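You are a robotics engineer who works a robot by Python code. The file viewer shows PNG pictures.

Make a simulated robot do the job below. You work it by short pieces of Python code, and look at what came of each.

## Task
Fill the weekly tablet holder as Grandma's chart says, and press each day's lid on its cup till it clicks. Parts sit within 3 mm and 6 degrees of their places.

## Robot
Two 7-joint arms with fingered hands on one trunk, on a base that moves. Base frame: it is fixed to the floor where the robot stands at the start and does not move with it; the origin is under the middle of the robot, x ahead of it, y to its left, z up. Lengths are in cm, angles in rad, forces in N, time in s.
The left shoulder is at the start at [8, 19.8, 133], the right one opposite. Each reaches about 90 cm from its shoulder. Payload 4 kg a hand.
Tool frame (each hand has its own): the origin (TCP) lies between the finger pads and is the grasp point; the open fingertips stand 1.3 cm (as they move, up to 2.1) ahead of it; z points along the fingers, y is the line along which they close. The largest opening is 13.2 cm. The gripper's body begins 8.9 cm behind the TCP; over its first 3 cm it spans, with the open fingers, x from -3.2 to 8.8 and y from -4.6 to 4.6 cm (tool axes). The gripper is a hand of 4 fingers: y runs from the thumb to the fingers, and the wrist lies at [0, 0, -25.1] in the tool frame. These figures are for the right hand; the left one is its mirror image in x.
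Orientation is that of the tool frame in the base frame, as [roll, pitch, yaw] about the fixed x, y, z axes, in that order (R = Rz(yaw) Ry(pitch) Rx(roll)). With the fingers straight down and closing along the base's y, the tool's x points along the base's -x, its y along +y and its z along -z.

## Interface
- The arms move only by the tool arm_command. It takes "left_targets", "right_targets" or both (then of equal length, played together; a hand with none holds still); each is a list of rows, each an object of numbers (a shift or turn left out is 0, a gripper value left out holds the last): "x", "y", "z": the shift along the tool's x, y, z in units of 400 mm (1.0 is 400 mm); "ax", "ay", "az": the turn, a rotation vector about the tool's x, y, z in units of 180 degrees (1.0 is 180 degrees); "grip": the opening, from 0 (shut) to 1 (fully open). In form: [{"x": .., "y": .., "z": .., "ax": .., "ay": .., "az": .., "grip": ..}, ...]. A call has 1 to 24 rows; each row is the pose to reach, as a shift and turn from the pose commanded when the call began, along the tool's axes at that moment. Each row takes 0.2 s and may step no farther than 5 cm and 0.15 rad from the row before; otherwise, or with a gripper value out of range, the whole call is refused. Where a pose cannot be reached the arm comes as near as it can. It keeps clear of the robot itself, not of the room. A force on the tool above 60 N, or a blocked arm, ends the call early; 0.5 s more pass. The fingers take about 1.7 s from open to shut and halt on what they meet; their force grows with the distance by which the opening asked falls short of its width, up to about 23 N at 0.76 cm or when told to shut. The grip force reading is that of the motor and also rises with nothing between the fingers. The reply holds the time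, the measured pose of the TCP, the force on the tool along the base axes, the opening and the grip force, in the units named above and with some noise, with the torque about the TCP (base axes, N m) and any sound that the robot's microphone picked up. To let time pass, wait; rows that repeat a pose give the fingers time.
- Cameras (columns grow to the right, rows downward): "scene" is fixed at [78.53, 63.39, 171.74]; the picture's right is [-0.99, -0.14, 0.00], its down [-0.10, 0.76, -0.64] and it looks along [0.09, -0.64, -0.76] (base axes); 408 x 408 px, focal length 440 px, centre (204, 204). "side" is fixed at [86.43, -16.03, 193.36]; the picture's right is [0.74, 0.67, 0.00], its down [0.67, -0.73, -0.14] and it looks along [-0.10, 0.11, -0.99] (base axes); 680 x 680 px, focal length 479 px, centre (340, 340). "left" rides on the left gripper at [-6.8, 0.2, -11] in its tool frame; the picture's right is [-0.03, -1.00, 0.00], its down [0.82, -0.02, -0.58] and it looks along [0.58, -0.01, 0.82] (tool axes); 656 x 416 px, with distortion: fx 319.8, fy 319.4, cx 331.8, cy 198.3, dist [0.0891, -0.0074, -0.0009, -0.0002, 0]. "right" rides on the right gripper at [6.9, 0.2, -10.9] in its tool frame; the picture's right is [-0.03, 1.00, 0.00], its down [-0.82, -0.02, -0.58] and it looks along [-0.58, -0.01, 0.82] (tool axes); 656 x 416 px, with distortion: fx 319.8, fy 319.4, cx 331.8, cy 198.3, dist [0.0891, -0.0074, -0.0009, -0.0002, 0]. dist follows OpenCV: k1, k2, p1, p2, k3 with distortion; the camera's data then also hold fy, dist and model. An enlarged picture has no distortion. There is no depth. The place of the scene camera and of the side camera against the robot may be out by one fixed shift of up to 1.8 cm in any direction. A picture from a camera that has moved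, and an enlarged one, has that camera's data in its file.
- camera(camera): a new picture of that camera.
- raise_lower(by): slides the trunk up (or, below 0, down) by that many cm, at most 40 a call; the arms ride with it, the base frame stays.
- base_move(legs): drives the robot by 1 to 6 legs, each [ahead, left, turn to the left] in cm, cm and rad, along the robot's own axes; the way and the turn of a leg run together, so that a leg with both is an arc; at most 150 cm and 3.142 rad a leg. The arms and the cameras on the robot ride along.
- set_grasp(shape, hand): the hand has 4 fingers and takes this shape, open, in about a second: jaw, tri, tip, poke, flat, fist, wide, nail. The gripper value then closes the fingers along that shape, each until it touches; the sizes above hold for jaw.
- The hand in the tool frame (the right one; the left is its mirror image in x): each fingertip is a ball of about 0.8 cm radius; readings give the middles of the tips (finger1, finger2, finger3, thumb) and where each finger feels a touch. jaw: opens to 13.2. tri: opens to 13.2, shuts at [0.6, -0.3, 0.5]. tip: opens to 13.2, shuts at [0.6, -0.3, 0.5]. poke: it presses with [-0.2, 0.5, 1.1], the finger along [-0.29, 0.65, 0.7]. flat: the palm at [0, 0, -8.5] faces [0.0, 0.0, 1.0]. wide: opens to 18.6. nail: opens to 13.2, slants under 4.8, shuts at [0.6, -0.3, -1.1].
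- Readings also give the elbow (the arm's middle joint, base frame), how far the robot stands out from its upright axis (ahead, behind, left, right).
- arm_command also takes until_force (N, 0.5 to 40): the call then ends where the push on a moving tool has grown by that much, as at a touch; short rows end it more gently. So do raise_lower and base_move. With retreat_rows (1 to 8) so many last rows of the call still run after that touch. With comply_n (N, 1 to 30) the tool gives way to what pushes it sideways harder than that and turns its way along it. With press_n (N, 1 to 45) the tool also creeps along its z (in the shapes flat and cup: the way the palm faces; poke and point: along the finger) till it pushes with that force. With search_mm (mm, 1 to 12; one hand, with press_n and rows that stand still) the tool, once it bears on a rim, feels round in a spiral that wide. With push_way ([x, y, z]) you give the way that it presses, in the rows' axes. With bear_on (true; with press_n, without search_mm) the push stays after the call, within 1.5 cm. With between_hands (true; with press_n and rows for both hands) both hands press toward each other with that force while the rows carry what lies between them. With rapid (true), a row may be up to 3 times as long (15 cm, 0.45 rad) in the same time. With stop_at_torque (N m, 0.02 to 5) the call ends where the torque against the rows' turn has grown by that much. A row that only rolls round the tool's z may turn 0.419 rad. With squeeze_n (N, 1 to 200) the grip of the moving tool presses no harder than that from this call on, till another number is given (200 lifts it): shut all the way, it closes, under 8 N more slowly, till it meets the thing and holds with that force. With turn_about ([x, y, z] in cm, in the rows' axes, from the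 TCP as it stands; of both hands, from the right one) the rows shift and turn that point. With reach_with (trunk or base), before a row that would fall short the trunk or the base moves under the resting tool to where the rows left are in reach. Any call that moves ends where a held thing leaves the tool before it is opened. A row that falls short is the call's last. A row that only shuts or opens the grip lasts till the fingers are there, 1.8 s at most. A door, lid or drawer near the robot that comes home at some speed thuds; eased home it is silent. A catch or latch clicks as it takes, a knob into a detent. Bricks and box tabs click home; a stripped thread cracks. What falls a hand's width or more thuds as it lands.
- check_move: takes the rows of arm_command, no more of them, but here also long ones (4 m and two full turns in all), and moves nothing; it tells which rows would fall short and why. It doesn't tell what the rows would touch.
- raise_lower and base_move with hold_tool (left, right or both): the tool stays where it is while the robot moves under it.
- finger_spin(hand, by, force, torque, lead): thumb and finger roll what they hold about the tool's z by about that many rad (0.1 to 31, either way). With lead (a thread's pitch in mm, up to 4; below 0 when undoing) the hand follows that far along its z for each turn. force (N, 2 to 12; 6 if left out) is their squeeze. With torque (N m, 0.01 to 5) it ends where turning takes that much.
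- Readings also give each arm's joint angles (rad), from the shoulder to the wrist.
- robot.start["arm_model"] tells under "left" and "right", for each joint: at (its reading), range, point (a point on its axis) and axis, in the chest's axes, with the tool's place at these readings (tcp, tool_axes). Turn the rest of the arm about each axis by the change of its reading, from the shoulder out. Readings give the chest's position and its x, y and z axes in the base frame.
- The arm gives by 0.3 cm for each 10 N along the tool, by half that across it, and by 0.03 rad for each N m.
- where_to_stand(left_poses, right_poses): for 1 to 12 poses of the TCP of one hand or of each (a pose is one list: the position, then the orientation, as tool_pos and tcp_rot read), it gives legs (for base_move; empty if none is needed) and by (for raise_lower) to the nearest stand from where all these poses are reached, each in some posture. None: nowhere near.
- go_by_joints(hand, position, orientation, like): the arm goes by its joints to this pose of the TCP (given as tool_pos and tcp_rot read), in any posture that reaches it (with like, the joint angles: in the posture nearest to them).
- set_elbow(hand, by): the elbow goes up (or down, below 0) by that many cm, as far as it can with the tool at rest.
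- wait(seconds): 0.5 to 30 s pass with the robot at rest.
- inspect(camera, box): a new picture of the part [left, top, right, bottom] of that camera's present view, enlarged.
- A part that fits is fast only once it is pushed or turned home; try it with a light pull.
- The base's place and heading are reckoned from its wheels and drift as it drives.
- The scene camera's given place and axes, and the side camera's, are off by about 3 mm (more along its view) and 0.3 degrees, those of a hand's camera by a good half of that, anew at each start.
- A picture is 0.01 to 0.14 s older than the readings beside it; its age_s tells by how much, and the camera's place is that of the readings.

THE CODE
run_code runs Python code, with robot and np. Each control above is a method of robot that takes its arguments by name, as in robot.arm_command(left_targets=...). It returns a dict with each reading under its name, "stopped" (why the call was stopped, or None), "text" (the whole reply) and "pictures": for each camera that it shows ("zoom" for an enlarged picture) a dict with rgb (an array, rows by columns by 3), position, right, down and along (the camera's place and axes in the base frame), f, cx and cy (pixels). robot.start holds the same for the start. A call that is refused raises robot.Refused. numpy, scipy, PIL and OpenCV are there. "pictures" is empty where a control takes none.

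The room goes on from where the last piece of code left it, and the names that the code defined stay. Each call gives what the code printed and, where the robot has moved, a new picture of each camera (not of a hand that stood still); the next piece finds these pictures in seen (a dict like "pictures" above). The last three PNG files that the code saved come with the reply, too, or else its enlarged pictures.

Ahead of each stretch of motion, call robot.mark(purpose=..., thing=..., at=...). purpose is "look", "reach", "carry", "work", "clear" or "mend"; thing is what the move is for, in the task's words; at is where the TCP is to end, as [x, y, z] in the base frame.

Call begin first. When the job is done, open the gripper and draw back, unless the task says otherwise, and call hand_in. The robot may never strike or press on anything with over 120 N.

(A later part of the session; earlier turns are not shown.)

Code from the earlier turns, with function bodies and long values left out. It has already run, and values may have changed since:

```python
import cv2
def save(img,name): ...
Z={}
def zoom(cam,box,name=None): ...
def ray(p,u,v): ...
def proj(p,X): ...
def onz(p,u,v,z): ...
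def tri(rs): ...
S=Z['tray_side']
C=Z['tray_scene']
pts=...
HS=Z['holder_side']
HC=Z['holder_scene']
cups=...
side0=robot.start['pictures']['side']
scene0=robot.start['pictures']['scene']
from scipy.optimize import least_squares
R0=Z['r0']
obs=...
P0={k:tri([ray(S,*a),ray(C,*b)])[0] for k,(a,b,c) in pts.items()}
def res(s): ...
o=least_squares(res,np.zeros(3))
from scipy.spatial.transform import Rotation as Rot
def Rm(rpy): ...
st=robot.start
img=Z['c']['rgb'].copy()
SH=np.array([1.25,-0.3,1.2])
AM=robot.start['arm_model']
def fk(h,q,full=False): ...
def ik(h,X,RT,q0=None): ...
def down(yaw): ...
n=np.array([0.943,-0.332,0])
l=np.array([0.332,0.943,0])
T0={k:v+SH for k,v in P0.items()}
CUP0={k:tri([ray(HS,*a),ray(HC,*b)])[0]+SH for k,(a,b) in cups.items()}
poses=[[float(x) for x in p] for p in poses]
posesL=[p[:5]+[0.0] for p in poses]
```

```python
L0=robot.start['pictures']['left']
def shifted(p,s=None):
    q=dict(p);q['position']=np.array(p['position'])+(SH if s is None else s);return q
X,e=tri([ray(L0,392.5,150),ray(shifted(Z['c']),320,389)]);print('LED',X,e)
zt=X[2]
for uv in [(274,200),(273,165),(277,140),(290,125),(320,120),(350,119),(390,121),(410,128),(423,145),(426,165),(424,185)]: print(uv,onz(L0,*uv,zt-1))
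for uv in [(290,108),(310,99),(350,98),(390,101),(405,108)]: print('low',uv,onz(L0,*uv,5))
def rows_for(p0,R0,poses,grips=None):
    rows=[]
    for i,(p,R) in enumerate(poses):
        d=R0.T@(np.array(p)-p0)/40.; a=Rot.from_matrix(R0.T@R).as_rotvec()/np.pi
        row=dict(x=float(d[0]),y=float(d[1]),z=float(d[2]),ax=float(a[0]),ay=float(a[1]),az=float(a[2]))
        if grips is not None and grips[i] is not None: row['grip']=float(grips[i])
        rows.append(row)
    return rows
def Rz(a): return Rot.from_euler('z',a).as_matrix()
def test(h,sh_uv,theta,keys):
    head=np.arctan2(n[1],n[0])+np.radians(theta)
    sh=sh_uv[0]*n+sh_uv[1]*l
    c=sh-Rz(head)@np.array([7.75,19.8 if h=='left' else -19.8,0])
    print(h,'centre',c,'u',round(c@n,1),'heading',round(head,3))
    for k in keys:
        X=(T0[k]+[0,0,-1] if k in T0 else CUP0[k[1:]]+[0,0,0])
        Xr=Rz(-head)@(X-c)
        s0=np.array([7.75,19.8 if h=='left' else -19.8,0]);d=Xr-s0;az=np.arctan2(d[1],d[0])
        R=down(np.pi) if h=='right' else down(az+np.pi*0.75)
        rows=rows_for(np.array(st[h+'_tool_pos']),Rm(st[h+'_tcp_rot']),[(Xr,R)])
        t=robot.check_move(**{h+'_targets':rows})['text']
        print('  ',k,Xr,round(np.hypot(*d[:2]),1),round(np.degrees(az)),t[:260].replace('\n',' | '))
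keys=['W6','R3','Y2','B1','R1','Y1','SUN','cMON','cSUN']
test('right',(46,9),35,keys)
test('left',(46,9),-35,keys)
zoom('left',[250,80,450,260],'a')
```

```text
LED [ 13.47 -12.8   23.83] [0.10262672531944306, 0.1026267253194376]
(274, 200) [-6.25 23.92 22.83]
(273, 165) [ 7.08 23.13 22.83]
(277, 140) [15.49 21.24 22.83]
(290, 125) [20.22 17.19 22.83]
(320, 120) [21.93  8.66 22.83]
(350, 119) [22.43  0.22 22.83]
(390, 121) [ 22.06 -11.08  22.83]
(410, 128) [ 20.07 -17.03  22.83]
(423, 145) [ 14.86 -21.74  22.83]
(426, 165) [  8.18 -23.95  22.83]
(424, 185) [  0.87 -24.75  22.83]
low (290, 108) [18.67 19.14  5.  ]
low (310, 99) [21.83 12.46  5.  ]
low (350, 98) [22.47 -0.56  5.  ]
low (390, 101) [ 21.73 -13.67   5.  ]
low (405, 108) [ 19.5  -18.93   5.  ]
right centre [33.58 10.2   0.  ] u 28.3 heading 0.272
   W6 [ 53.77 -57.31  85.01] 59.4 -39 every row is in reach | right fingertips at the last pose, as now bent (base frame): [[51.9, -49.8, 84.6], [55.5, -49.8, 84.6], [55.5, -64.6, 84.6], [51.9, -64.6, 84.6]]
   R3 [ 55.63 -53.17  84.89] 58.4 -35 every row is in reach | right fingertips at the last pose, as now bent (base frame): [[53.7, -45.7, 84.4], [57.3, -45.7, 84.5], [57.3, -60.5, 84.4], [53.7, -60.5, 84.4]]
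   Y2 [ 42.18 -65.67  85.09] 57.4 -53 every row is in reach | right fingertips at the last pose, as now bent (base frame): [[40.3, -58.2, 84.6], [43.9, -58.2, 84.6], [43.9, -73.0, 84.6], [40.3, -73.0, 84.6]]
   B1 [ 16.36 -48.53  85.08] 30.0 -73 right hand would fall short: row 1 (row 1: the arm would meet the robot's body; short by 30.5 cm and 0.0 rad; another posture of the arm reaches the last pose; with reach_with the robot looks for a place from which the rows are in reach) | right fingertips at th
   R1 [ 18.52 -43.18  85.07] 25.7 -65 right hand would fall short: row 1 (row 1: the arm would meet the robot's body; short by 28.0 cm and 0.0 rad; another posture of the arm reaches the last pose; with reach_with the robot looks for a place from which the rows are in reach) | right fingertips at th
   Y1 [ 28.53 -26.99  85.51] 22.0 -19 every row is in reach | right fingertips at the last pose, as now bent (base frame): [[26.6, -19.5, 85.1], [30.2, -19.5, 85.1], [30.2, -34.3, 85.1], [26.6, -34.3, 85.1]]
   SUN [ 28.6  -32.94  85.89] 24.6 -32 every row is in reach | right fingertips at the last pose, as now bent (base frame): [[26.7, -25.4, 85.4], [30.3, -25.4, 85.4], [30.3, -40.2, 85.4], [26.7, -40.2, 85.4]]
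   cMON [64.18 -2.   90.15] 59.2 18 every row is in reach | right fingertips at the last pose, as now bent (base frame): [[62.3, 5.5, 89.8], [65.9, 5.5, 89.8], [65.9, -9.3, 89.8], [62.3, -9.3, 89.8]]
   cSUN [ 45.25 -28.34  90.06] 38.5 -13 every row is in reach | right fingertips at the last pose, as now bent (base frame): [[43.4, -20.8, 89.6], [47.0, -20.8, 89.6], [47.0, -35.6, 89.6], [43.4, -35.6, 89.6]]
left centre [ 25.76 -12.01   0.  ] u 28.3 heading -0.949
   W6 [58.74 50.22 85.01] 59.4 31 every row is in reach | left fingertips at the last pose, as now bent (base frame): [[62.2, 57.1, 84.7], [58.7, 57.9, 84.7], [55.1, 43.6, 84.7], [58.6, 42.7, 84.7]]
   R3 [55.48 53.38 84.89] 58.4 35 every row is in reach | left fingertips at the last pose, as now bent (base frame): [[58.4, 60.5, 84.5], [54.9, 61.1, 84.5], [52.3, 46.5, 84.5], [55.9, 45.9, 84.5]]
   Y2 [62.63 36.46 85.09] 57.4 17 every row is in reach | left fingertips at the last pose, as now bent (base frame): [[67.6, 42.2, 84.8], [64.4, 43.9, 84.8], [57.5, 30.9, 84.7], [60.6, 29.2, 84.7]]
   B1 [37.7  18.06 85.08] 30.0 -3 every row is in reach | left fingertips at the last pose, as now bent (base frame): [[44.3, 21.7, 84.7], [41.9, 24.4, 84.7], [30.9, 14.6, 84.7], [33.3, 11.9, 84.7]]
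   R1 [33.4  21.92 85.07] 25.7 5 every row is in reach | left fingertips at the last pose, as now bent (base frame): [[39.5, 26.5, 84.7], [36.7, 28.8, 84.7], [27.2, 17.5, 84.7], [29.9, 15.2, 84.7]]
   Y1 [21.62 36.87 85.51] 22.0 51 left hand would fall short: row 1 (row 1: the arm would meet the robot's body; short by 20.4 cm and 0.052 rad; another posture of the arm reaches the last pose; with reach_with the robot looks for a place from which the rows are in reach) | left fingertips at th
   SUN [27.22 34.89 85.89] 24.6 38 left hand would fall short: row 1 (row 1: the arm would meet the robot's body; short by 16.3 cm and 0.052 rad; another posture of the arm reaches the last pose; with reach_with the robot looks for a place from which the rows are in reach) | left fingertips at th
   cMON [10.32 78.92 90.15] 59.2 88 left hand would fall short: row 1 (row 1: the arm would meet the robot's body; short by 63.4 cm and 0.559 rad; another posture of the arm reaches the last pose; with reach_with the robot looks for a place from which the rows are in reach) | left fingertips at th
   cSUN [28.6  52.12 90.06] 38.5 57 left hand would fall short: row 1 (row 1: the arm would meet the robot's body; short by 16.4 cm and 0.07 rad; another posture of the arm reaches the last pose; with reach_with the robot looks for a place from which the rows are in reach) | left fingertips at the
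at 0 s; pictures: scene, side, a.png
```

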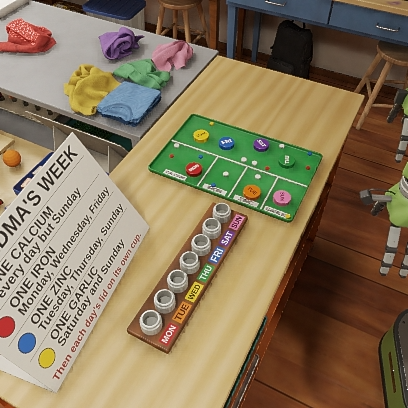

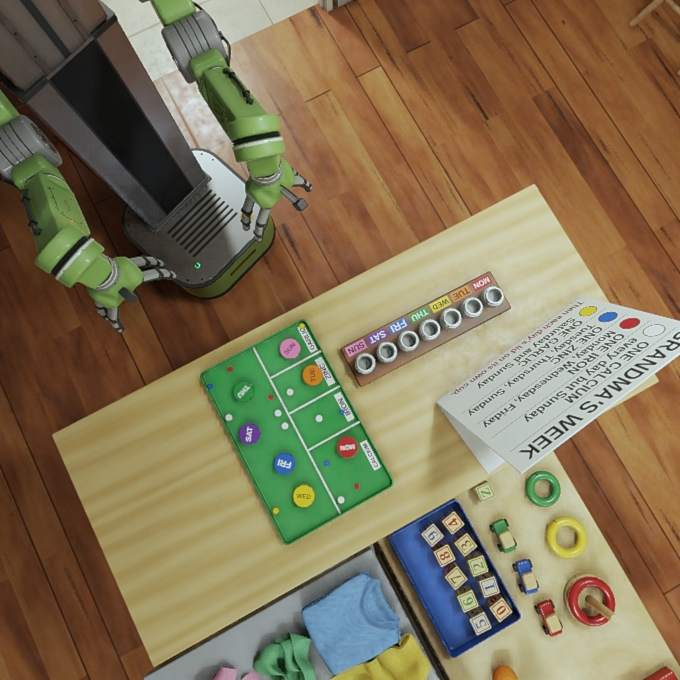

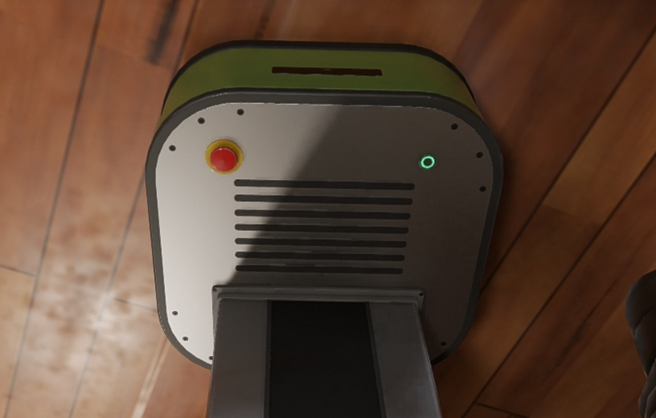

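```python
def test(h,sh_uv,theta,keys,yaw=np.pi):
    head=np.arctan2(n[1],n[0])+np.radians(theta)
    sh=sh_uv[0]*n+sh_uv[1]*l
    s0=np.array([7.75,19.8 if h=='left' else -19.8,0])
    c=sh-Rz(head)@s0
    print(h,'centre',c,'u',round(c@n,1),'heading',round(head,3))
    for k in keys:
        X=(T0[k]+[0,0,-1] if k in T0 else CUP0[k[1:]]+[0,0,0])
        Xr=Rz(-head)@(X-c)
        d=Xr-s0;az=np.arctan2(d[1],d[0])
        via=Rz(-head)@(CUP0['THU']+[0,0,4]-c)
        rows=rows_for(np.array(st[h+'_tool_pos']),Rm(st[h+'_tcp_rot']),[(via,down(yaw)),(Xr+[0,0,7],down(yaw)),(Xr,down(yaw))])
        t=robot.check_move(**{h+'_targets':rows})['text'].split('\n')[0]
        print('  ',k,Xr,round(np.hypot(*d[:2]),1),round(np.degrees(az)),t[:200])
keys=['W6','Y2','B1','R1','THU','W1','Y1','SUN','cMON']
test('right',(45.5,8),19.4,keys)
test('right',(44.5,8.5),10,keys)
test('right',(44,9),3,keys)
```

```text
right centre [37.81 12.24  0.  ] u 31.6 heading 0.0
   W6 [ 62.97 -42.77  85.01] 59.8 -23 right hand would fall short: row 1 (row 1: the arm would meet the other arm; short by 0.7 cm and 0.0 rad; another posture of the arm reaches the last pose; with reach_with the robot looks for a place 
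   Y2 [ 54.05 -53.95  85.09] 57.5 -36 right hand would fall short: row 1 (row 1: the arm would meet the other arm; short by 0.7 cm and 0.0 rad; another posture of the arm reaches the last pose; with reach_with the robot looks for a place 
   B1 [ 24.57 -44.38  85.08] 29.8 -56 right hand would fall short: row 1, 2 (row 1: the arm would meet the other arm; short by 0.7 cm and 0.0 rad; another posture of the arm reaches the last pose; with reach_with the robot looks for a pla
   R1 [ 25.21 -38.64  85.07] 25.7 -47 right hand would fall short: row 1, 2, 3 (row 1: the arm would meet the other arm; short by 0.7 cm and 0.0 rad; another posture of the arm reaches the last pose; with reach_with the robot looks for a 
   THU [ 31.08 -40.1   85.75] 30.9 -41 right hand would fall short: row 1 (row 1: the arm would meet the other arm; short by 0.7 cm and 0.0 rad; another posture of the arm reaches the last pose; with reach_with the robot looks for a place 
   W1 [ 32.57 -46.47  85.24] 36.4 -47 right hand would fall short: row 1 (row 1: the arm would meet the other arm; short by 0.7 cm and 0.0 rad; another posture of the arm reaches the last pose; with reach_with the robot looks for a place 
   Y1 [ 30.51 -20.36  85.51] 22.8 -1 right hand would fall short: row 1 (row 1: the arm would meet the other arm; short by 0.7 cm and 0.0 rad; another posture of the arm reaches the last pose; with reach_with the robot looks for a place 
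   SUN [ 32.16 -26.07  85.89] 25.2 -14 right hand would fall short: row 1, 2, 3 (row 1: the arm would meet the other arm; short by 0.7 cm and 0.0 rad; another posture of the arm reaches the last pose; with reach_with the robot looks for a 
   cMON [58.12 13.3  90.15] 60.3 33 right hand would fall short: row 1, 2, 3 (row 1: the arm would meet the other arm; short by 0.7 cm and 0.0 rad; the last pose is in reach with the trunk moved by -25.0 cm; with reach_with the robot lo
right centre [40.37 14.04  0.  ] u 33.4 heading -0.164
   W6 [ 66.88 -34.11  85.01] 60.8 -14 right hand would fall short: row 1, 2 (row 1: the arm would meet the other arm; short by 8.6 cm and 0.0 rad; another posture of the arm reaches the last pose; with reach_with the robot looks for a pla
   Y2 [ 59.9  -46.59  85.09] 58.6 -27 right hand would fall short: row 1, 2 (row 1: the arm would meet the other arm; short by 8.6 cm and 0.0 rad; another posture of the arm reaches the last pose; with reach_with the robot looks for a pla
   B1 [ 29.26 -41.97  85.08] 30.9 -46 right hand would fall short: row 1, 2 (row 1: the arm would meet the other arm; short by 8.6 cm and 0.0 rad; another posture of the arm reaches the last pose; with reach_with the robot looks for a pla
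   R1 [ 28.95 -36.2   85.07] 26.8 -38 right hand would fall short: row 1, 2, 3 (row 1: the arm would meet the other arm; short by 8.6 cm and 0.0 rad; another posture of the arm reaches the last pose; with reach_with the robot looks for a 
   THU [ 34.98 -36.69  85.75] 32.0 -32 right hand would fall short: row 1, 2 (row 1: the arm would meet the other arm; short by 8.6 cm and 0.0 rad; another posture of the arm reaches the last pose; with reach_with the robot looks for a pla
   W1 [ 37.49 -42.73  85.24] 37.6 -38 right hand would fall short: row 1, 2 (row 1: the arm would meet the other arm; short by 8.6 cm and 0.0 rad; another posture of the arm reaches the last pose; with reach_with the robot looks for a pla
   Y1 [ 31.19 -17.3   85.51] 23.6 6 right hand would fall short: row 1, 2 (row 1: the arm would meet the other arm; short by 8.6 cm and 0.0 rad; another posture of the arm reaches the last pose; with reach_with the robot looks for a pla
   SUN [ 33.76 -22.66  85.89] 26.2 -6 right hand would fall short: row 1, 2 (row 1: the arm would meet the other arm; short by 8.6 cm and 0.0 rad; another posture of the arm reaches the last pose; with reach_with the robot looks for a pla
   cMON [52.94 20.42 90.15] 60.5 42 right hand would fall short: row 1, 2, 3 (row 1: the arm would meet the other arm; short by 8.6 cm and 0.0 rad; the last pose is in reach with the trunk moved by -20.0 cm; with reach_with the robot lo
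right centre [42.63 15.06  0.  ] u 35.2 heading -0.286
   W6 [ 68.65 -27.33  85.01] 61.4 -7 right hand would fall short: row 1, 2, 3 (row 1: the arm would meet the other arm; short by 11.4 cm and 0.0 rad; the last pose is in reach with the trunk moved by -5.0 cm; with reach_with the robot lo
   Y2 [ 63.25 -40.56  85.09] 59.3 -21 right hand would fall short: row 1, 2 (row 1: the arm would meet the other arm; short by 11.4 cm and 0.0 rad; another posture of the arm reaches the last pose; with reach_with the robot looks for a pl
   B1 [ 32.27 -39.71  85.08] 31.6 -39 right hand would fall short: row 1, 2 (row 1: the arm would meet the other arm; short by 11.4 cm and 0.0 rad; another posture of the arm reaches the last pose; with reach_with the robot looks for a pl
   R1 [ 31.27 -34.02  85.07] 27.5 -31 right hand would fall short: row 1, 2, 3 (row 1: the arm would meet the other arm; short by 11.4 cm and 0.0 rad; another posture of the arm reaches the last pose; with reach_with the robot looks for a
   THU [ 37.31 -33.77  85.75] 32.7 -25 right hand would fall short: row 1, 2 (row 1: the arm would meet the other arm; short by 11.4 cm and 0.0 rad; another posture of the arm reaches the last pose; with reach_with the robot looks for a pl
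   W1 [ 40.53 -39.46  85.24] 38.2 -31 right hand would fall short: row 1, 2 (row 1: the arm would meet the other arm; short by 11.4 cm and 0.0 rad; another posture of the arm reaches the last pose; with reach_with the robot looks for a pl
   Y1 [ 31.18 -14.99  85.51] 23.9 12 right hand would fall short: row 1, 2 (row 1: the arm would meet the other arm; short by 11.4 cm and 0.0 rad; another posture of the arm reaches the last pose; with reach_with the robot looks for a pl
   SUN [ 34.39 -20.    85.89] 26.6 0 right hand would fall short: row 1, 2 (row 1: the arm would meet the other arm; short by 11.4 cm and 0.0 rad; another posture of the arm reaches the last pose; with reach_with the robot looks for a pl
   cMON [48.17 25.1  90.15] 60.4 48 right hand would fall short: row 1, 2, 3 (row 1: the arm would meet the other arm; short by 11.4 cm and 0.0 rad; the last pose is in reach with the trunk moved by -15.0 cm; with reach_with the robot l
at 0 s; pictures: scene, side
```

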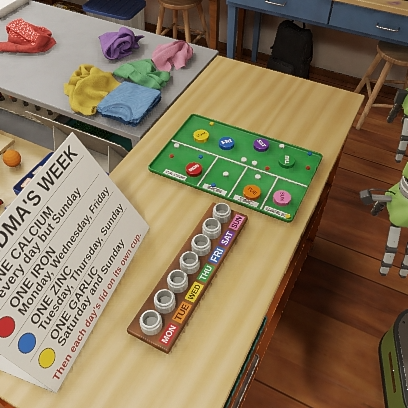

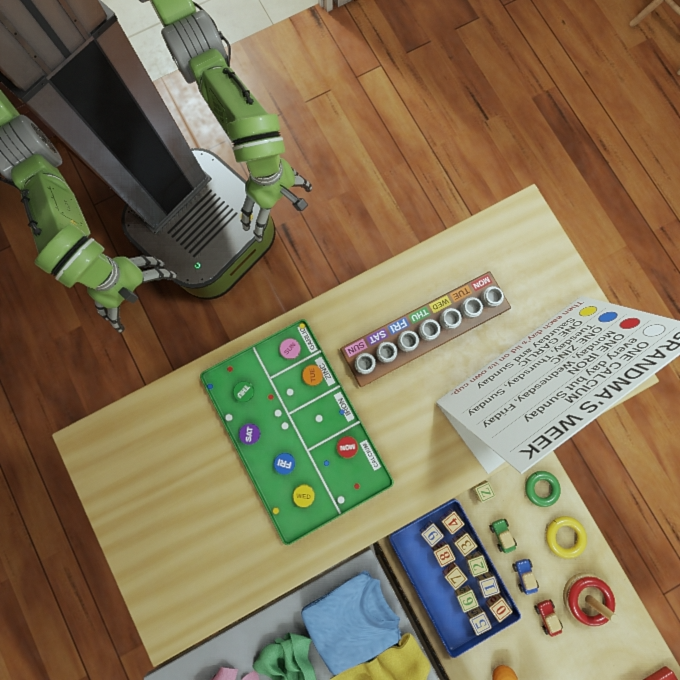

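```python
import re
LP=(np.array([42.,38,100]),down(np.pi+0.6))
def test(sh_uv,theta,keys,yaw=np.pi,dz=0):
    h='right'
    head=np.arctan2(n[1],n[0])+np.radians(theta)
    sh=sh_uv[0]*n+sh_uv[1]*l
    s0=np.array([7.75,-19.8,0])
    c=sh-Rz(head)@s0
    print(h,'centre',c,'u',round(c@n,1),'heading',round(head,3))
    for k in keys:
        X=(T0[k]+[0,0,-1] if k in T0 else CUP0[k[1:]]+[0,0,0])-np.array([0,0,dz])
        Xr=Rz(-head)@(X-c)
        d=Xr-s0;az=np.arctan2(d[1],d[0])
        via=Rz(-head)@(CUP0['THU']+[0,0,4-dz]-c)
        p0,R0_=np.array(st[h+'_tool_pos']),Rm(st[h+'_tcp_rot'])
        rows=rows_for(p0,R0_,[(p0,R0_),(via,down(yaw)),(Xr+[0,0,7],down(yaw)),(Xr,down(yaw))])
        lrows=rows_for(np.array(st['left_tool_pos']),Rm(st['left_tcp_rot']),[LP]*4)
        t=robot.check_move(right_targets=rows,left_targets=lrows)['text'].split('\n')[0]
        print('  ',k,Xr,round(np.hypot(*d[:2]),1),round(np.degrees(az)),t[:230])
keys=['W6','Y2','B1','R1','THU','Y1','SUN','cMON']
test((45.5,8),19.4,keys)
test((44.5,8.5),10,keys)
test((44,9),3,keys)
save(np.zeros((8,8,3)),'a.png')
```

```text
right centre [37.81 12.24  0.  ] u 31.6 heading 0.0
   W6 [ 62.97 -42.77  85.01] 59.8 -23 every row is in reach
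   Y2 [ 54.05 -53.95  85.09] 57.5 -36 every row is in reach
   B1 [ 24.57 -44.38  85.08] 29.8 -56 right hand would fall short: row 3, 4 (row 3: the arm would meet the robot's body; short by 25.2 cm and 0.0 rad; another posture of the arm reaches the last pose; with reach_with the robot looks for a place from which the rows are
   R1 [ 25.21 -38.64  85.07] 25.7 -47 right hand would fall short: row 3, 4 (row 3: the arm would meet the robot's body; short by 19.5 cm and 0.0 rad; another posture of the arm reaches the last pose; with reach_with the robot looks for a place from which the rows are
   THU [ 31.08 -40.1   85.75] 30.9 -41 every row is in reach
   Y1 [ 30.51 -20.36  85.51] 22.8 -1 every row is in reach
   SUN [ 32.16 -26.07  85.89] 25.2 -14 right hand would fall short: row 3, 4 (row 3: the arm would meet the robot's body; short by 4.4 cm and 0.0 rad; another posture of the arm reaches the last pose; with reach_with the robot looks for a place from which the rows are 
   cMON [58.12 13.3  90.15] 60.3 33 every row is in reach
right centre [40.37 14.04  0.  ] u 33.4 heading -0.164
   W6 [ 66.88 -34.11  85.01] 60.8 -14 every row is in reach
   Y2 [ 59.9  -46.59  85.09] 58.6 -27 every row is in reach
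   B1 [ 29.26 -41.97  85.08] 30.9 -46 right hand would fall short: row 3, 4 (row 3: the arm would meet the robot's body; short by 20.7 cm and 0.0 rad; another posture of the arm reaches the last pose; with reach_with the robot looks for a place from which the rows are
   R1 [ 28.95 -36.2   85.07] 26.8 -38 right hand would fall short: row 3, 4 (row 3: the arm would meet the robot's body; short by 14.9 cm and 0.0 rad; another posture of the arm reaches the last pose; with reach_with the robot looks for a place from which the rows are
   THU [ 34.98 -36.69  85.75] 32.0 -32 every row is in reach
   Y1 [ 31.19 -17.3   85.51] 23.6 6 every row is in reach
   SUN [ 33.76 -22.66  85.89] 26.2 -6 every row is in reach
   cMON [52.94 20.42 90.15] 60.5 42 every row is in reach
right centre [42.63 15.06  0.  ] u 35.2 heading -0.286
   W6 [ 68.65 -27.33  85.01] 61.4 -7 every row is in reach
   Y2 [ 63.25 -40.56  85.09] 59.3 -21 every row is in reach
   B1 [ 32.27 -39.71  85.08] 31.6 -39 right hand would fall short: row 3, 4 (row 3: the arm would meet the robot's body; short by 17.3 cm and 0.0 rad; another posture of the arm reaches the last pose; with reach_with the robot looks for a place from which the rows are
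   R1 [ 31.27 -34.02  85.07] 27.5 -31 right hand would fall short: row 3, 4 (row 3: the arm would meet the robot's body; short by 12.0 cm and 0.0 rad; another posture of the arm reaches the last pose; with reach_with the robot looks for a place from which the rows are
   THU [ 37.31 -33.77  85.75] 32.7 -25 every row is in reach
   Y1 [ 31.18 -14.99  85.51] 23.9 12 every row is in reach
   SUN [ 34.39 -20.    85.89] 26.6 0 every row is in reach
   cMON [48.17 25.1  90.15] 60.4 48 every row is in reach
at 0 s; pictures: scene, side, a.png
```

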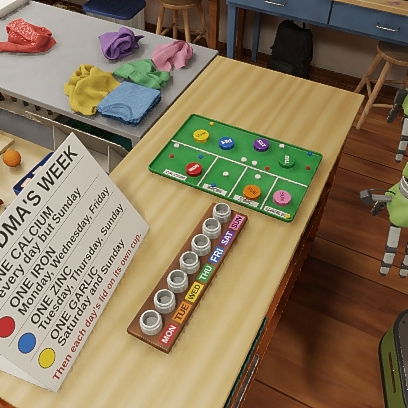

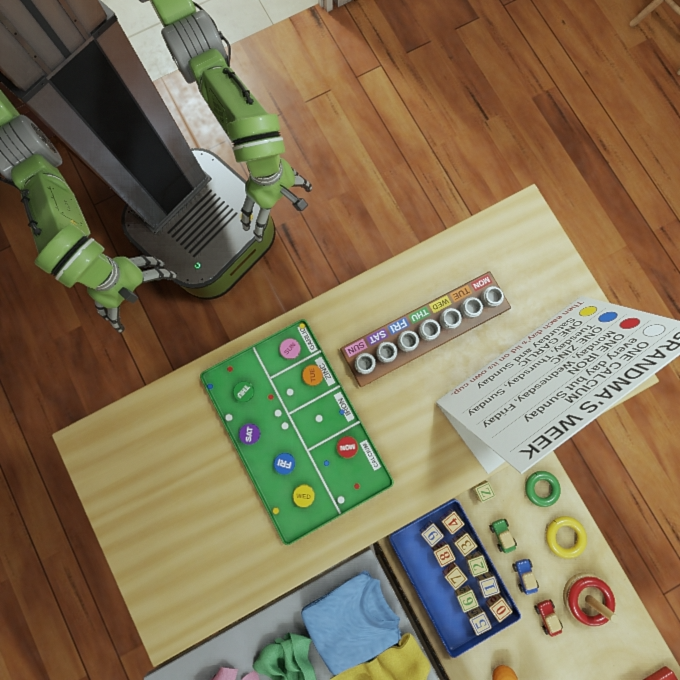

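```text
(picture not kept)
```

```python
keys=['B1','R1','Y1','SUN','THU']
for dz in (5,10):
    print('dz',dz); test((44.5,8.5),10,keys,dz=dz)
print('far stand'); test((38,7),10,keys+['cTHU','cFRI','cWED','W1','W2','W5','B3'])
print('far stand'); test((40,7),19.4,keys+['cTHU','cFRI','cWED','W1','W2','W5','B3'])
save(np.zeros((8,8,3)),'a.png')
```

```text
dz 5
right centre [40.37 14.04  0.  ] u 33.4 heading -0.164
   B1 [ 29.26 -41.97  80.08] 30.9 -46 every row is in reach
   R1 [ 28.95 -36.2   80.07] 26.8 -38 every row is in reach
   Y1 [ 31.19 -17.3   80.51] 23.6 6 every row is in reach
   SUN [ 33.76 -22.66  80.89] 26.2 -6 every row is in reach
   THU [ 34.98 -36.69  80.75] 32.0 -32 every row is in reach
dz 10
right centre [40.37 14.04  0.  ] u 33.4 heading -0.164
   B1 [ 29.26 -41.97  75.08] 30.9 -46 every row is in reach
   R1 [ 28.95 -36.2   75.07] 26.8 -38 every row is in reach
   Y1 [ 31.19 -17.3   75.51] 23.6 6 every row is in reach
   SUN [ 33.76 -22.66  75.89] 26.2 -6 every row is in reach
   THU [ 34.98 -36.69  75.75] 32.0 -32 every row is in reach
far stand
right centre [33.74 14.78  0.  ] u 26.9 heading -0.164
   B1 [ 35.92 -41.62  85.08] 35.6 -38 every row is in reach
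   R1 [ 35.61 -35.85  85.07] 32.2 -30 every row is in reach
   Y1 [ 37.85 -16.96  85.51] 30.2 5 every row is in reach
   SUN [ 40.42 -22.32  85.89] 32.8 -4 every row is in reach
   THU [ 41.64 -36.34  85.75] 37.7 -26 every row is in reach
   cTHU [56.58  4.85 89.98] 54.7 27 every row is in reach
   cFRI [55.55 -0.47 89.94] 51.6 22 every row is in reach
   cWED [57.57 10.12 90.08] 58.1 31 every row is in reach
   W1 [ 44.15 -42.38  85.24] 42.8 -32 every row is in reach
   W2 [ 50.16 -33.23  85.2 ] 44.5 -18 every row is in reach
   W5 [ 56.78 -26.7   85.23] 49.5 -8 every row is in reach
   B3 [ 58.79 -21.86  85.01] 51.1 -2 every row is in reach
far stand
right centre [32.29 13.12  0.  ] u 26.1 heading 0.0
   B1 [ 30.09 -45.27  85.08] 33.9 -49 every row is in reach
   R1 [ 30.73 -39.53  85.07] 30.3 -41 every row is in reach
   Y1 [ 36.02 -21.25  85.51] 28.3 -3 every row is in reach
   SUN [ 37.68 -26.95  85.89] 30.8 -13 every row is in reach
   THU [ 36.59 -40.99  85.75] 35.8 -36 every row is in reach
   cTHU [58.07 -2.79 89.98] 53.1 19 every row is in reach
   cFRI [56.18 -7.87 89.94] 49.9 14 every row is in reach
   cWED [59.9   2.24 90.08] 56.6 23 every row is in reach
   W1 [ 38.08 -47.36  85.24] 41.0 -42 every row is in reach
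   W2 [ 45.51 -39.31  85.2 ] 42.5 -27 every row is in reach
   W5 [ 53.1  -33.95  85.23] 47.5 -17 every row is in reach
   B3 [ 55.88 -29.51  85.01] 49.1 -11 every row is in reach
at 0 s; pictures: scene, side, a.png
```

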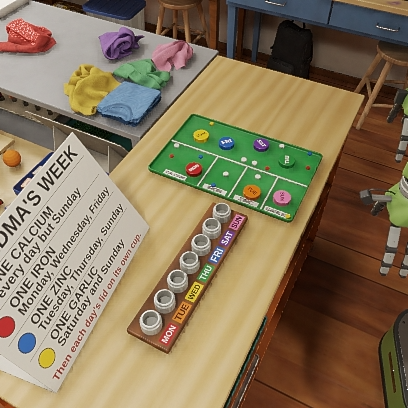

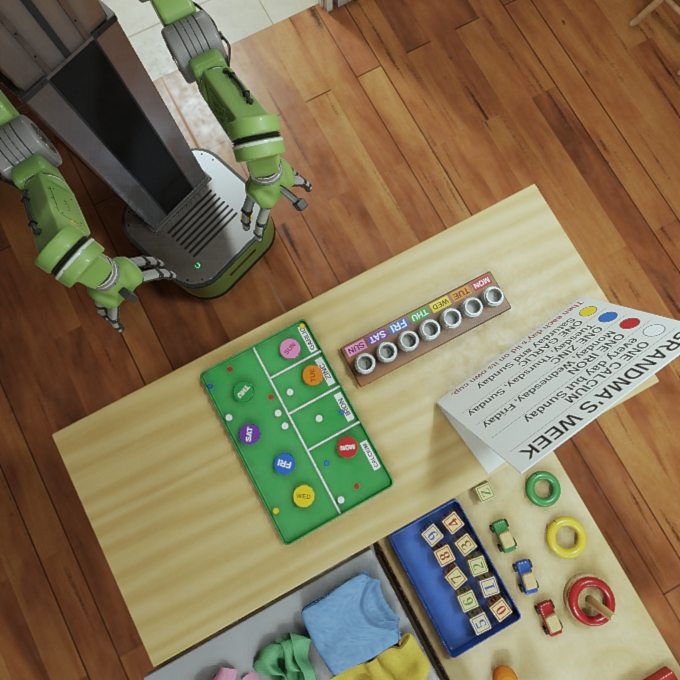

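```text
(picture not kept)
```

```python
from scipy.ndimage import map_coordinates, gaussian_filter
from scipy.spatial import ConvexHull
def zoom_at(cam,X,k=6):
    base=robot.start['pictures'][cam]; u,v=proj(base,X); W=base['rgb'].shape[1]; w=int(round(W/k/2))
    u=int(np.clip(round(u),w,W-w));v=int(np.clip(round(v),w,W-w))
    return zoom(cam,[u-w,v-w,u+w,v+w])
def circ(c,r,N=72):
    t=np.linspace(0,2*np.pi,N,endpoint=False); return np.array(c)+r*np.stack([np.cos(t),np.sin(t),0*t],1)
def projN(p,X):
    d=np.array(X,float)-p['position']; Xc=np.stack([d@p['right'],d@p['down'],d@p['along']],1)
    x=Xc[:,0]/Xc[:,2];y=Xc[:,1]/Xc[:,2]
    if p.get('dist') is not None and np.any(p['dist']):
        k1,k2,p1,p2,k3=p['dist'];r2=x*x+y*y;g=1+k1*r2+k2*r2**2+k3*r2**3
        x,y=x*g+2*p1*x*y+p2*(r2+2*x*x),y*g+p1*(r2+2*y*y)+2*p2*x*y
    return np.stack([p['cx']+p['f']*x,p['cy']+p.get('fy',p['f'])*y],1)
def crop(p,X,half,out=170,curves=()):
    u,v=proj(p,X); s=out/(2*half)
    M=np.array([[s,0,out/2-s*u],[0,s,out/2-s*v]]); im=cv2.warpAffine(np.ascontiguousarray(p['rgb']).astype(np.uint8),M,(out,out),flags=cv2.INTER_CUBIC)
    for c in curves:
        uv=(projN(p,c)-0.5)*s+M[:,2]
        for a in uv[::3]: cv2.circle(im,(int(round(a[0]*16)),int(round(a[1]*16))),10,(255,0,255),-1,cv2.LINE_AA,4)
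    return im
def sheet(ims,cols):
    ims=list(ims)
    while len(ims)%cols: ims.append(np.zeros_like(ims[0]))
    return np.vstack([np.hstack(ims[i:i+cols]) for i in range(0,len(ims),cols)])
TAB=['W1','W2','W3','W4','W5','W6','R1','R2','R3','B1','B2','B3','Y1','Y2']; DAYS=['MON','TUE','WED','THU','FRI','SAT','SUN']
PZ={}
for k in TAB+DAYS: PZ[k]=(zoom_at('side',P0[k]),zoom_at('scene',P0[k]))
for k in DAYS: PZ['c'+k]=(zoom_at('side',CUP0[k]-SH),zoom_at('scene',CUP0[k]-SH))
save(sheet([crop(PZ[k][0],P0[k],45,200) for k in TAB],5),'a.png')
save(sheet([crop(PZ[k][1],P0[k],40,200) for k in TAB],5),'b.png')
save(np.hstack([crop(PZ['Y1'][1],P0['Y1'],90,500),crop(PZ['B1'][1],P0['B1'],90,500)]),'c.png')
```

```text
at 0 s; pictures: a.png, b.png, c.png
```

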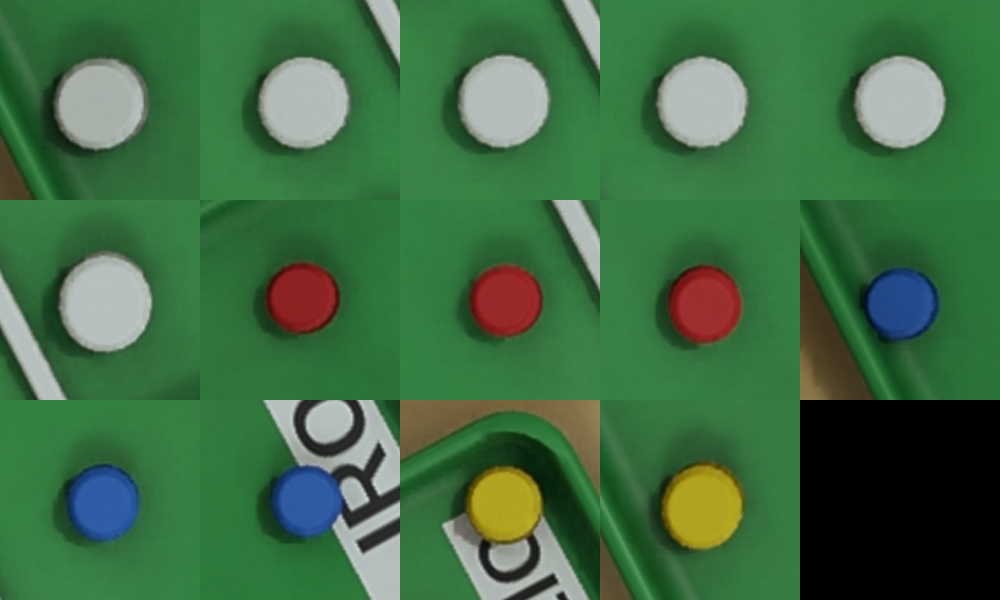

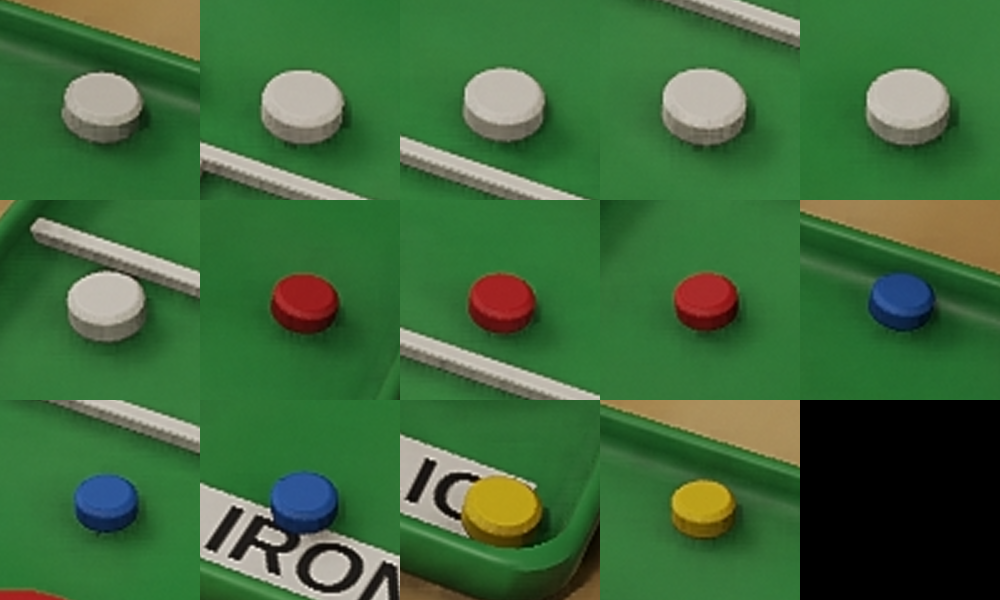

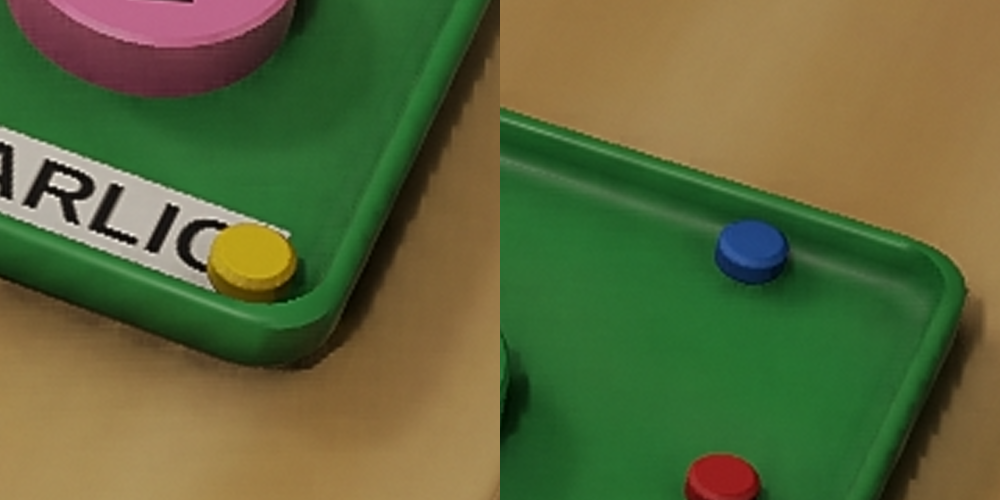

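```python
def sil(p,c,r,z0,z1,bev=0.0,N=90):
    # silhouette sample: for N image directions the support point of the cylinder
    P=np.vstack([circ([c[0],c[1],z0+bev],r,180),circ([c[0],c[1],z1-bev],r,180),circ([c[0],c[1],z1],r-bev,180),circ([c[0],c[1],z0],r-bev,180)])
    uv=projN(p,P)-0.5
    t=np.linspace(0,2*np.pi,N,endpoint=False);nn=np.stack([np.cos(t),np.sin(t)],1)
    idx=np.argmax(uv@nn.T,0); return uv[idx],nn,P[idx]
def feat(p,mode='chroma',s=0.7):
    key='_f'+mode
    if key not in p:
        a=p['rgb'].astype(float)
        if mode=='chroma': f=a/(a.sum(2,keepdims=True)+40)*400
        else: f=a
        p[key]=np.stack([gaussian_filter(f[...,i],s) for i in range(3)],2)
    return p[key]
def edges(p,uv,nn,w=5,mode='chroma'):
    f=feat(p,mode);s=np.arange(-w,w+.01,.25)
    pts=uv[:,None,:]+s[None,:,None]*nn[:,None,:]
    pr=np.stack([map_coordinates(f[...,i],[pts[...,1],pts[...,0]],order=1,mode='nearest') for i in range(3)],2)
    g=np.linalg.norm(pr[:,4:]-pr[:,:-4],axis=2); ss=s[2:-2]
    i=np.argmax(g,1); gm=g.max(1)
    wgt=np.clip(g-0.7*gm[:,None],0,None)*(np.abs(ss[None]-ss[i][:,None])<1.6)
    off=(wgt*ss).sum(1)/(wgt.sum(1)+1e-9)
    return uv+off[:,None]*nn,gm
def fitcyl(ps,x0,free,bev=0.08,mode='chroma',ws=(7,4,3)):
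    x=np.array(x0,float) # cx,cy,ztop,r,h
    for w in ws:
        E=[]
        for p in ps:
            uv,nn,_=sil(p,x[:2],x[3],x[2]-x[4],x[2],bev); e,g=edges(p,uv,nn,w,mode); E.append((e,np.clip(g/np.percentile(g,70),0,1)))
        def f(v):
            y=x.copy();y[free]=v;o=[]
            for p,(e,g) in zip(ps,E):
                uv,nn,_=sil(p,y[:2],y[3],y[2]-y[4],y[2],bev);o.append(((uv-e)*nn).sum(1)*g)
            return np.concatenate(o)
        o=least_squares(f,x[free],loss='cauchy',f_scale=0.6,diff_step=None,x_scale=0.1);x[free]=o.x
    return x,np.median(np.abs(o.fun))
FIT={}
for k in TAB+DAYS:
    r0,h0={'W':(.78,.6),'R':(.6,.5),'B':(.6,.5),'Y':(.68,.5)}[k[0]] if k in TAB else (2.27,1.2)
    z0=84.9 if k in TAB else 85.55
    c=onz(S,*pts[k][0],z0)
    x,e=fitcyl(PZ[k],[c[0],c[1],z0,r0,h0],[0,1,2,3,4],mode='rgb' if k=='THU' else 'chroma');FIT[k]=x;print(k,x,round(x[2]-x[4],2),round(e,2))
ims=[]
for k in TAB[::2]+DAYS:
    x=FIT[k]
    for p in PZ[k]: ims.append(crop(p,x[:3],45 if k in TAB else 80,150,[sil(p,x[:2],x[3],x[2]-x[4],x[2],.08)[2]]))
save(sheet(ims,7),'a.png')
save(sheet([crop(PZ['c'+k][i],CUP0[k]-SH,95,330) for i in (0,1) for k in ('MON','THU','SUN')],3),'b.png')
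```

```text
W1 [ 69.15 -34.01  85.06   0.76   0.61] 84.46 0.42
W2 [ 76.62 -25.89  85.06   0.77   0.57] 84.49 0.32
W3 [ 79.69 -26.88  85.04   0.77   0.56] 84.48 0.37
W4 [ 75.38 -20.66  85.1    0.77   0.55] 84.55 0.37
W5 [ 84.17 -20.56  85.08   0.77   0.57] 84.51 0.28
W6 [ 99.65 -30.22  84.92   0.77   0.54] 84.38 0.27
R1 [ 61.78 -26.06  84.99   0.6    0.43] 84.56 0.32
R2 [ 72.95 -24.39  84.98   0.6    0.47] 84.51 0.28
R3 [100.34 -25.76  84.78   0.6    0.42] 84.37 0.28
B1 [ 61.18 -31.89  85.01   0.6    0.49] 84.52 0.42
B2 [ 92.05 -26.61  84.87   0.61   0.44] 84.42 0.33
B3 [ 87.03 -16.03  84.98   0.6    0.48] 84.5 0.42
Y1 [67.15 -7.8  85.03  0.67 -0.09] 85.12 0.39
Y2 [ 90.73 -41.54  84.79   0.67   0.52] 84.27 0.36
MON [ 93.11 -20.88  85.61   2.27   1.26] 84.35 0.47
TUE [ 76.62 -14.45  85.75   2.28   1.34] 84.41 0.6
WED [ 93.08 -35.02  85.53   2.3    1.34] 84.19 0.53
THU [ 67.57 -27.64  85.1    2.2    0.85] 84.26 0.32
FRI [ 85.27 -32.84  85.57   2.28   1.3 ] 84.27 0.58
SAT [ 75.16 -33.43  85.61   2.27   1.32] 84.3 0.45
SUN [ 68.63 -13.51  85.86   2.28   1.33] 84.52 0.49
at 0 s; pictures: a.png, b.png
```

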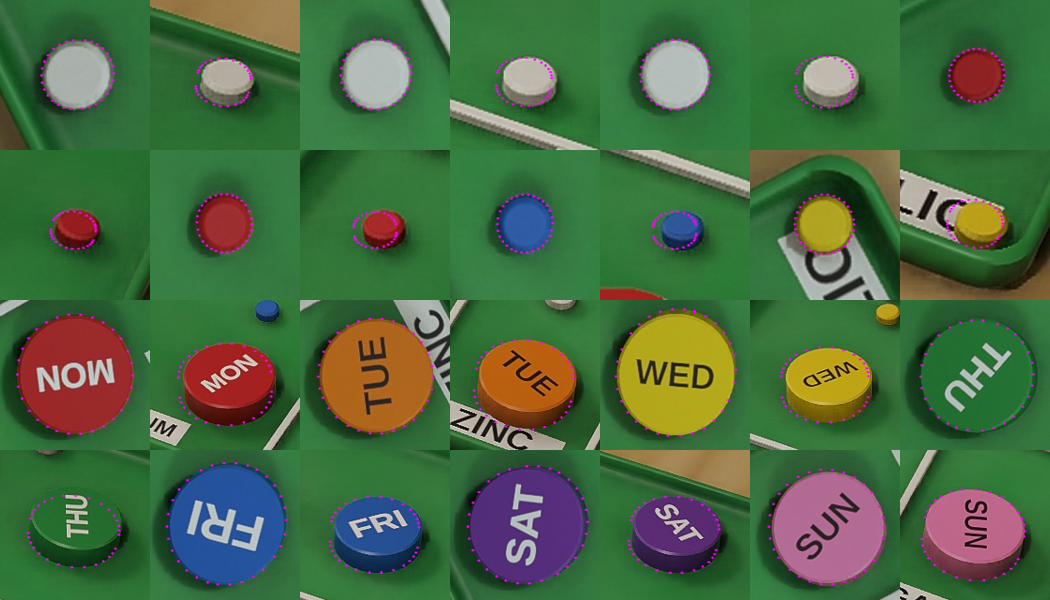

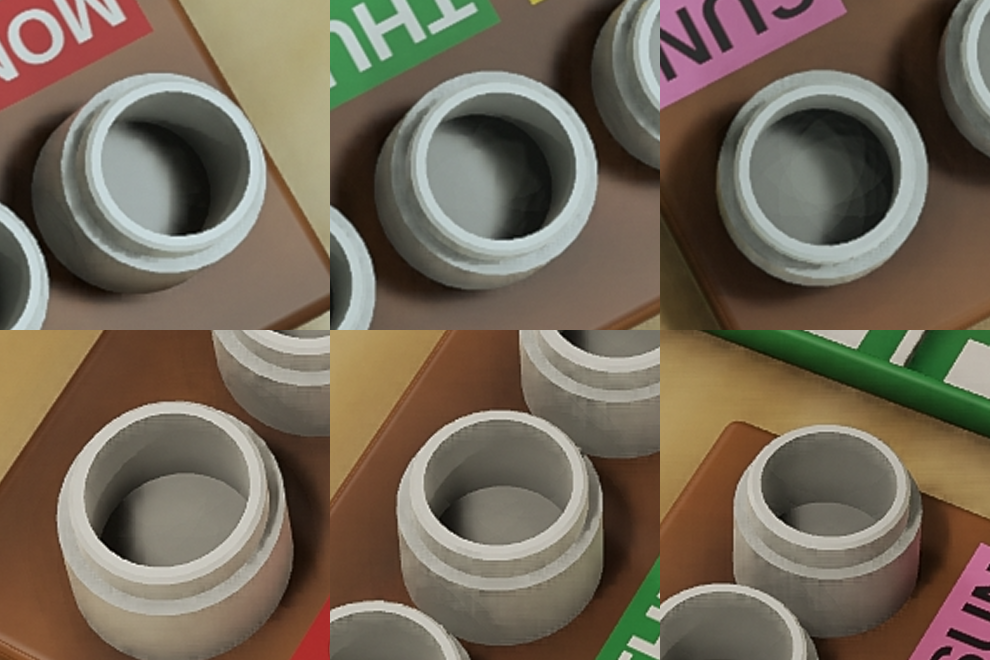

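```python
def ringpts(p,c,r,N=72):
    uv=projN(p,circ(c,r,N))-0.5; t=np.roll(uv,-1,0)-np.roll(uv,1,0); nn=np.stack([t[:,1],-t[:,0]],1); nn/=np.linalg.norm(nn,axis=1)[:,None]
    nn*=np.sign(((uv-uv.mean(0))*nn).sum(1))[:,None]; return uv,nn
def edges_signed(p,uv,nn,w,sign=1):
    f=feat(p,'rgb').mean(2);s=np.arange(-w,w+.01,.25)
    pts=uv[:,None,:]+s[None,:,None]*nn[:,None,:]
    pr=map_coordinates(f,[pts[...,1],pts[...,0]],order=1,mode='nearest')
    g=np.clip(sign*(pr[:,4:]-pr[:,:-4]),0,None)+1e-6; ss=s[2:-2]
    i=np.argmax(g,1); gm=g.max(1)
    wgt=np.clip(g-0.7*gm[:,None],0,None)*(np.abs(ss[None]-ss[i][:,None])<1.6)
    off=(wgt*ss).sum(1)/(wgt.sum(1)+1e-9)
    return uv+off[:,None]*nn,gm
def fitring(ps,x0,free,ws=(6,4,3)):
    x=np.array(x0,float)
    for w in ws:
        E=[]
        for p in ps:
            uv,nn=ringpts(p,x[:3],x[3]); e,g=edges_signed(p,uv,nn,w); E.append((e,np.clip(g/np.percentile(g,60),0,1)))
        def f(v):
            y=x.copy();y[free]=v;o=[]
            for p,(e,g) in zip(ps,E):
                uv,nn=ringpts(p,y[:3],y[3]);o.append(((uv-e)*nn).sum(1)*g)
            return np.concatenate(o)
        o=least_squares(f,x[free],loss='cauchy',f_scale=1.0,x_scale=0.1);x[free]=o.x
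    return x,np.median(np.abs(o.fun))
ims=[]
for k in DAYS:
    x,e=fitring(PZ['c'+k],list(CUP0[k]-SH)+[1.55],[0,1,2,3]);FIT['c'+k]=x
    x1,e1=fitring(PZ['c'+k][:1],list(x[:2])+[88.85,1.55],[0,1,3]); FIT['s'+k]=x1
    print(k,x,round(e,2),x1,round(e1,2))
for i in (0,1):
    for k in ('MON','THU','SUN'):
        x=FIT['c'+k];c=x[:3]
        ims.append(crop(PZ['c'+k][i],c,95,330,[circ(c,x[3]),circ(c,1.92),circ(c-[0,0,1.0],2.25),circ(c-[0,0,3.4],2.25)]))
save(sheet(ims,3),'a.png')
a=zoom('side',[190,340,303,453],'b'); b=zoom('scene',[270,135,338,203],'c')
for k in ('Y1',): 
    x,e=fitcyl(PZ[k][:1],[67.1,-7.8,85.1,.67,.52],[0,1]);FIT[k]=x;print(k,x)
c=onz(S,*pts['THU'][0],85.7); x,e=fitcyl(PZ['THU'][:1],[c[0],c[1],85.7,2.27,1.3],[0,1],mode='rgb');FIT['THU']=x;print(x,e)
```

```text
MON [94.61 25.85 89.22  1.59] 0.21 [94.85 26.06 88.85  1.6 ] 0.07
TUE [92.76 20.76 89.22  1.59] 0.23 [92.98 20.94 88.85  1.6 ] 0.09
WED [90.9  15.66 89.2   1.59] 0.28 [91.11 15.81 88.85  1.6 ] 0.1
THU [89.22 10.59 89.19  1.6 ] 0.2 [89.24 10.68 88.85  1.6 ] 0.08
FRI [87.35  5.5  89.15  1.6 ] 0.18 [87.36  5.56 88.85  1.6 ] 0.08
SAT [85.48  0.39 89.15  1.6 ] 0.34 [85.49  0.43 88.85  1.6 ] 0.09
SUN [83.61 -4.73 89.13  1.6 ] 0.43 [83.62 -4.69 88.85  1.6 ] 0.08
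Y1 [67.11 -7.78 85.1   0.67  0.52]
[ 67.71 -27.56  85.7    2.27   1.3 ] 0.6550503450847476
at 0 s; pictures: a.png, b.png, c.png
```

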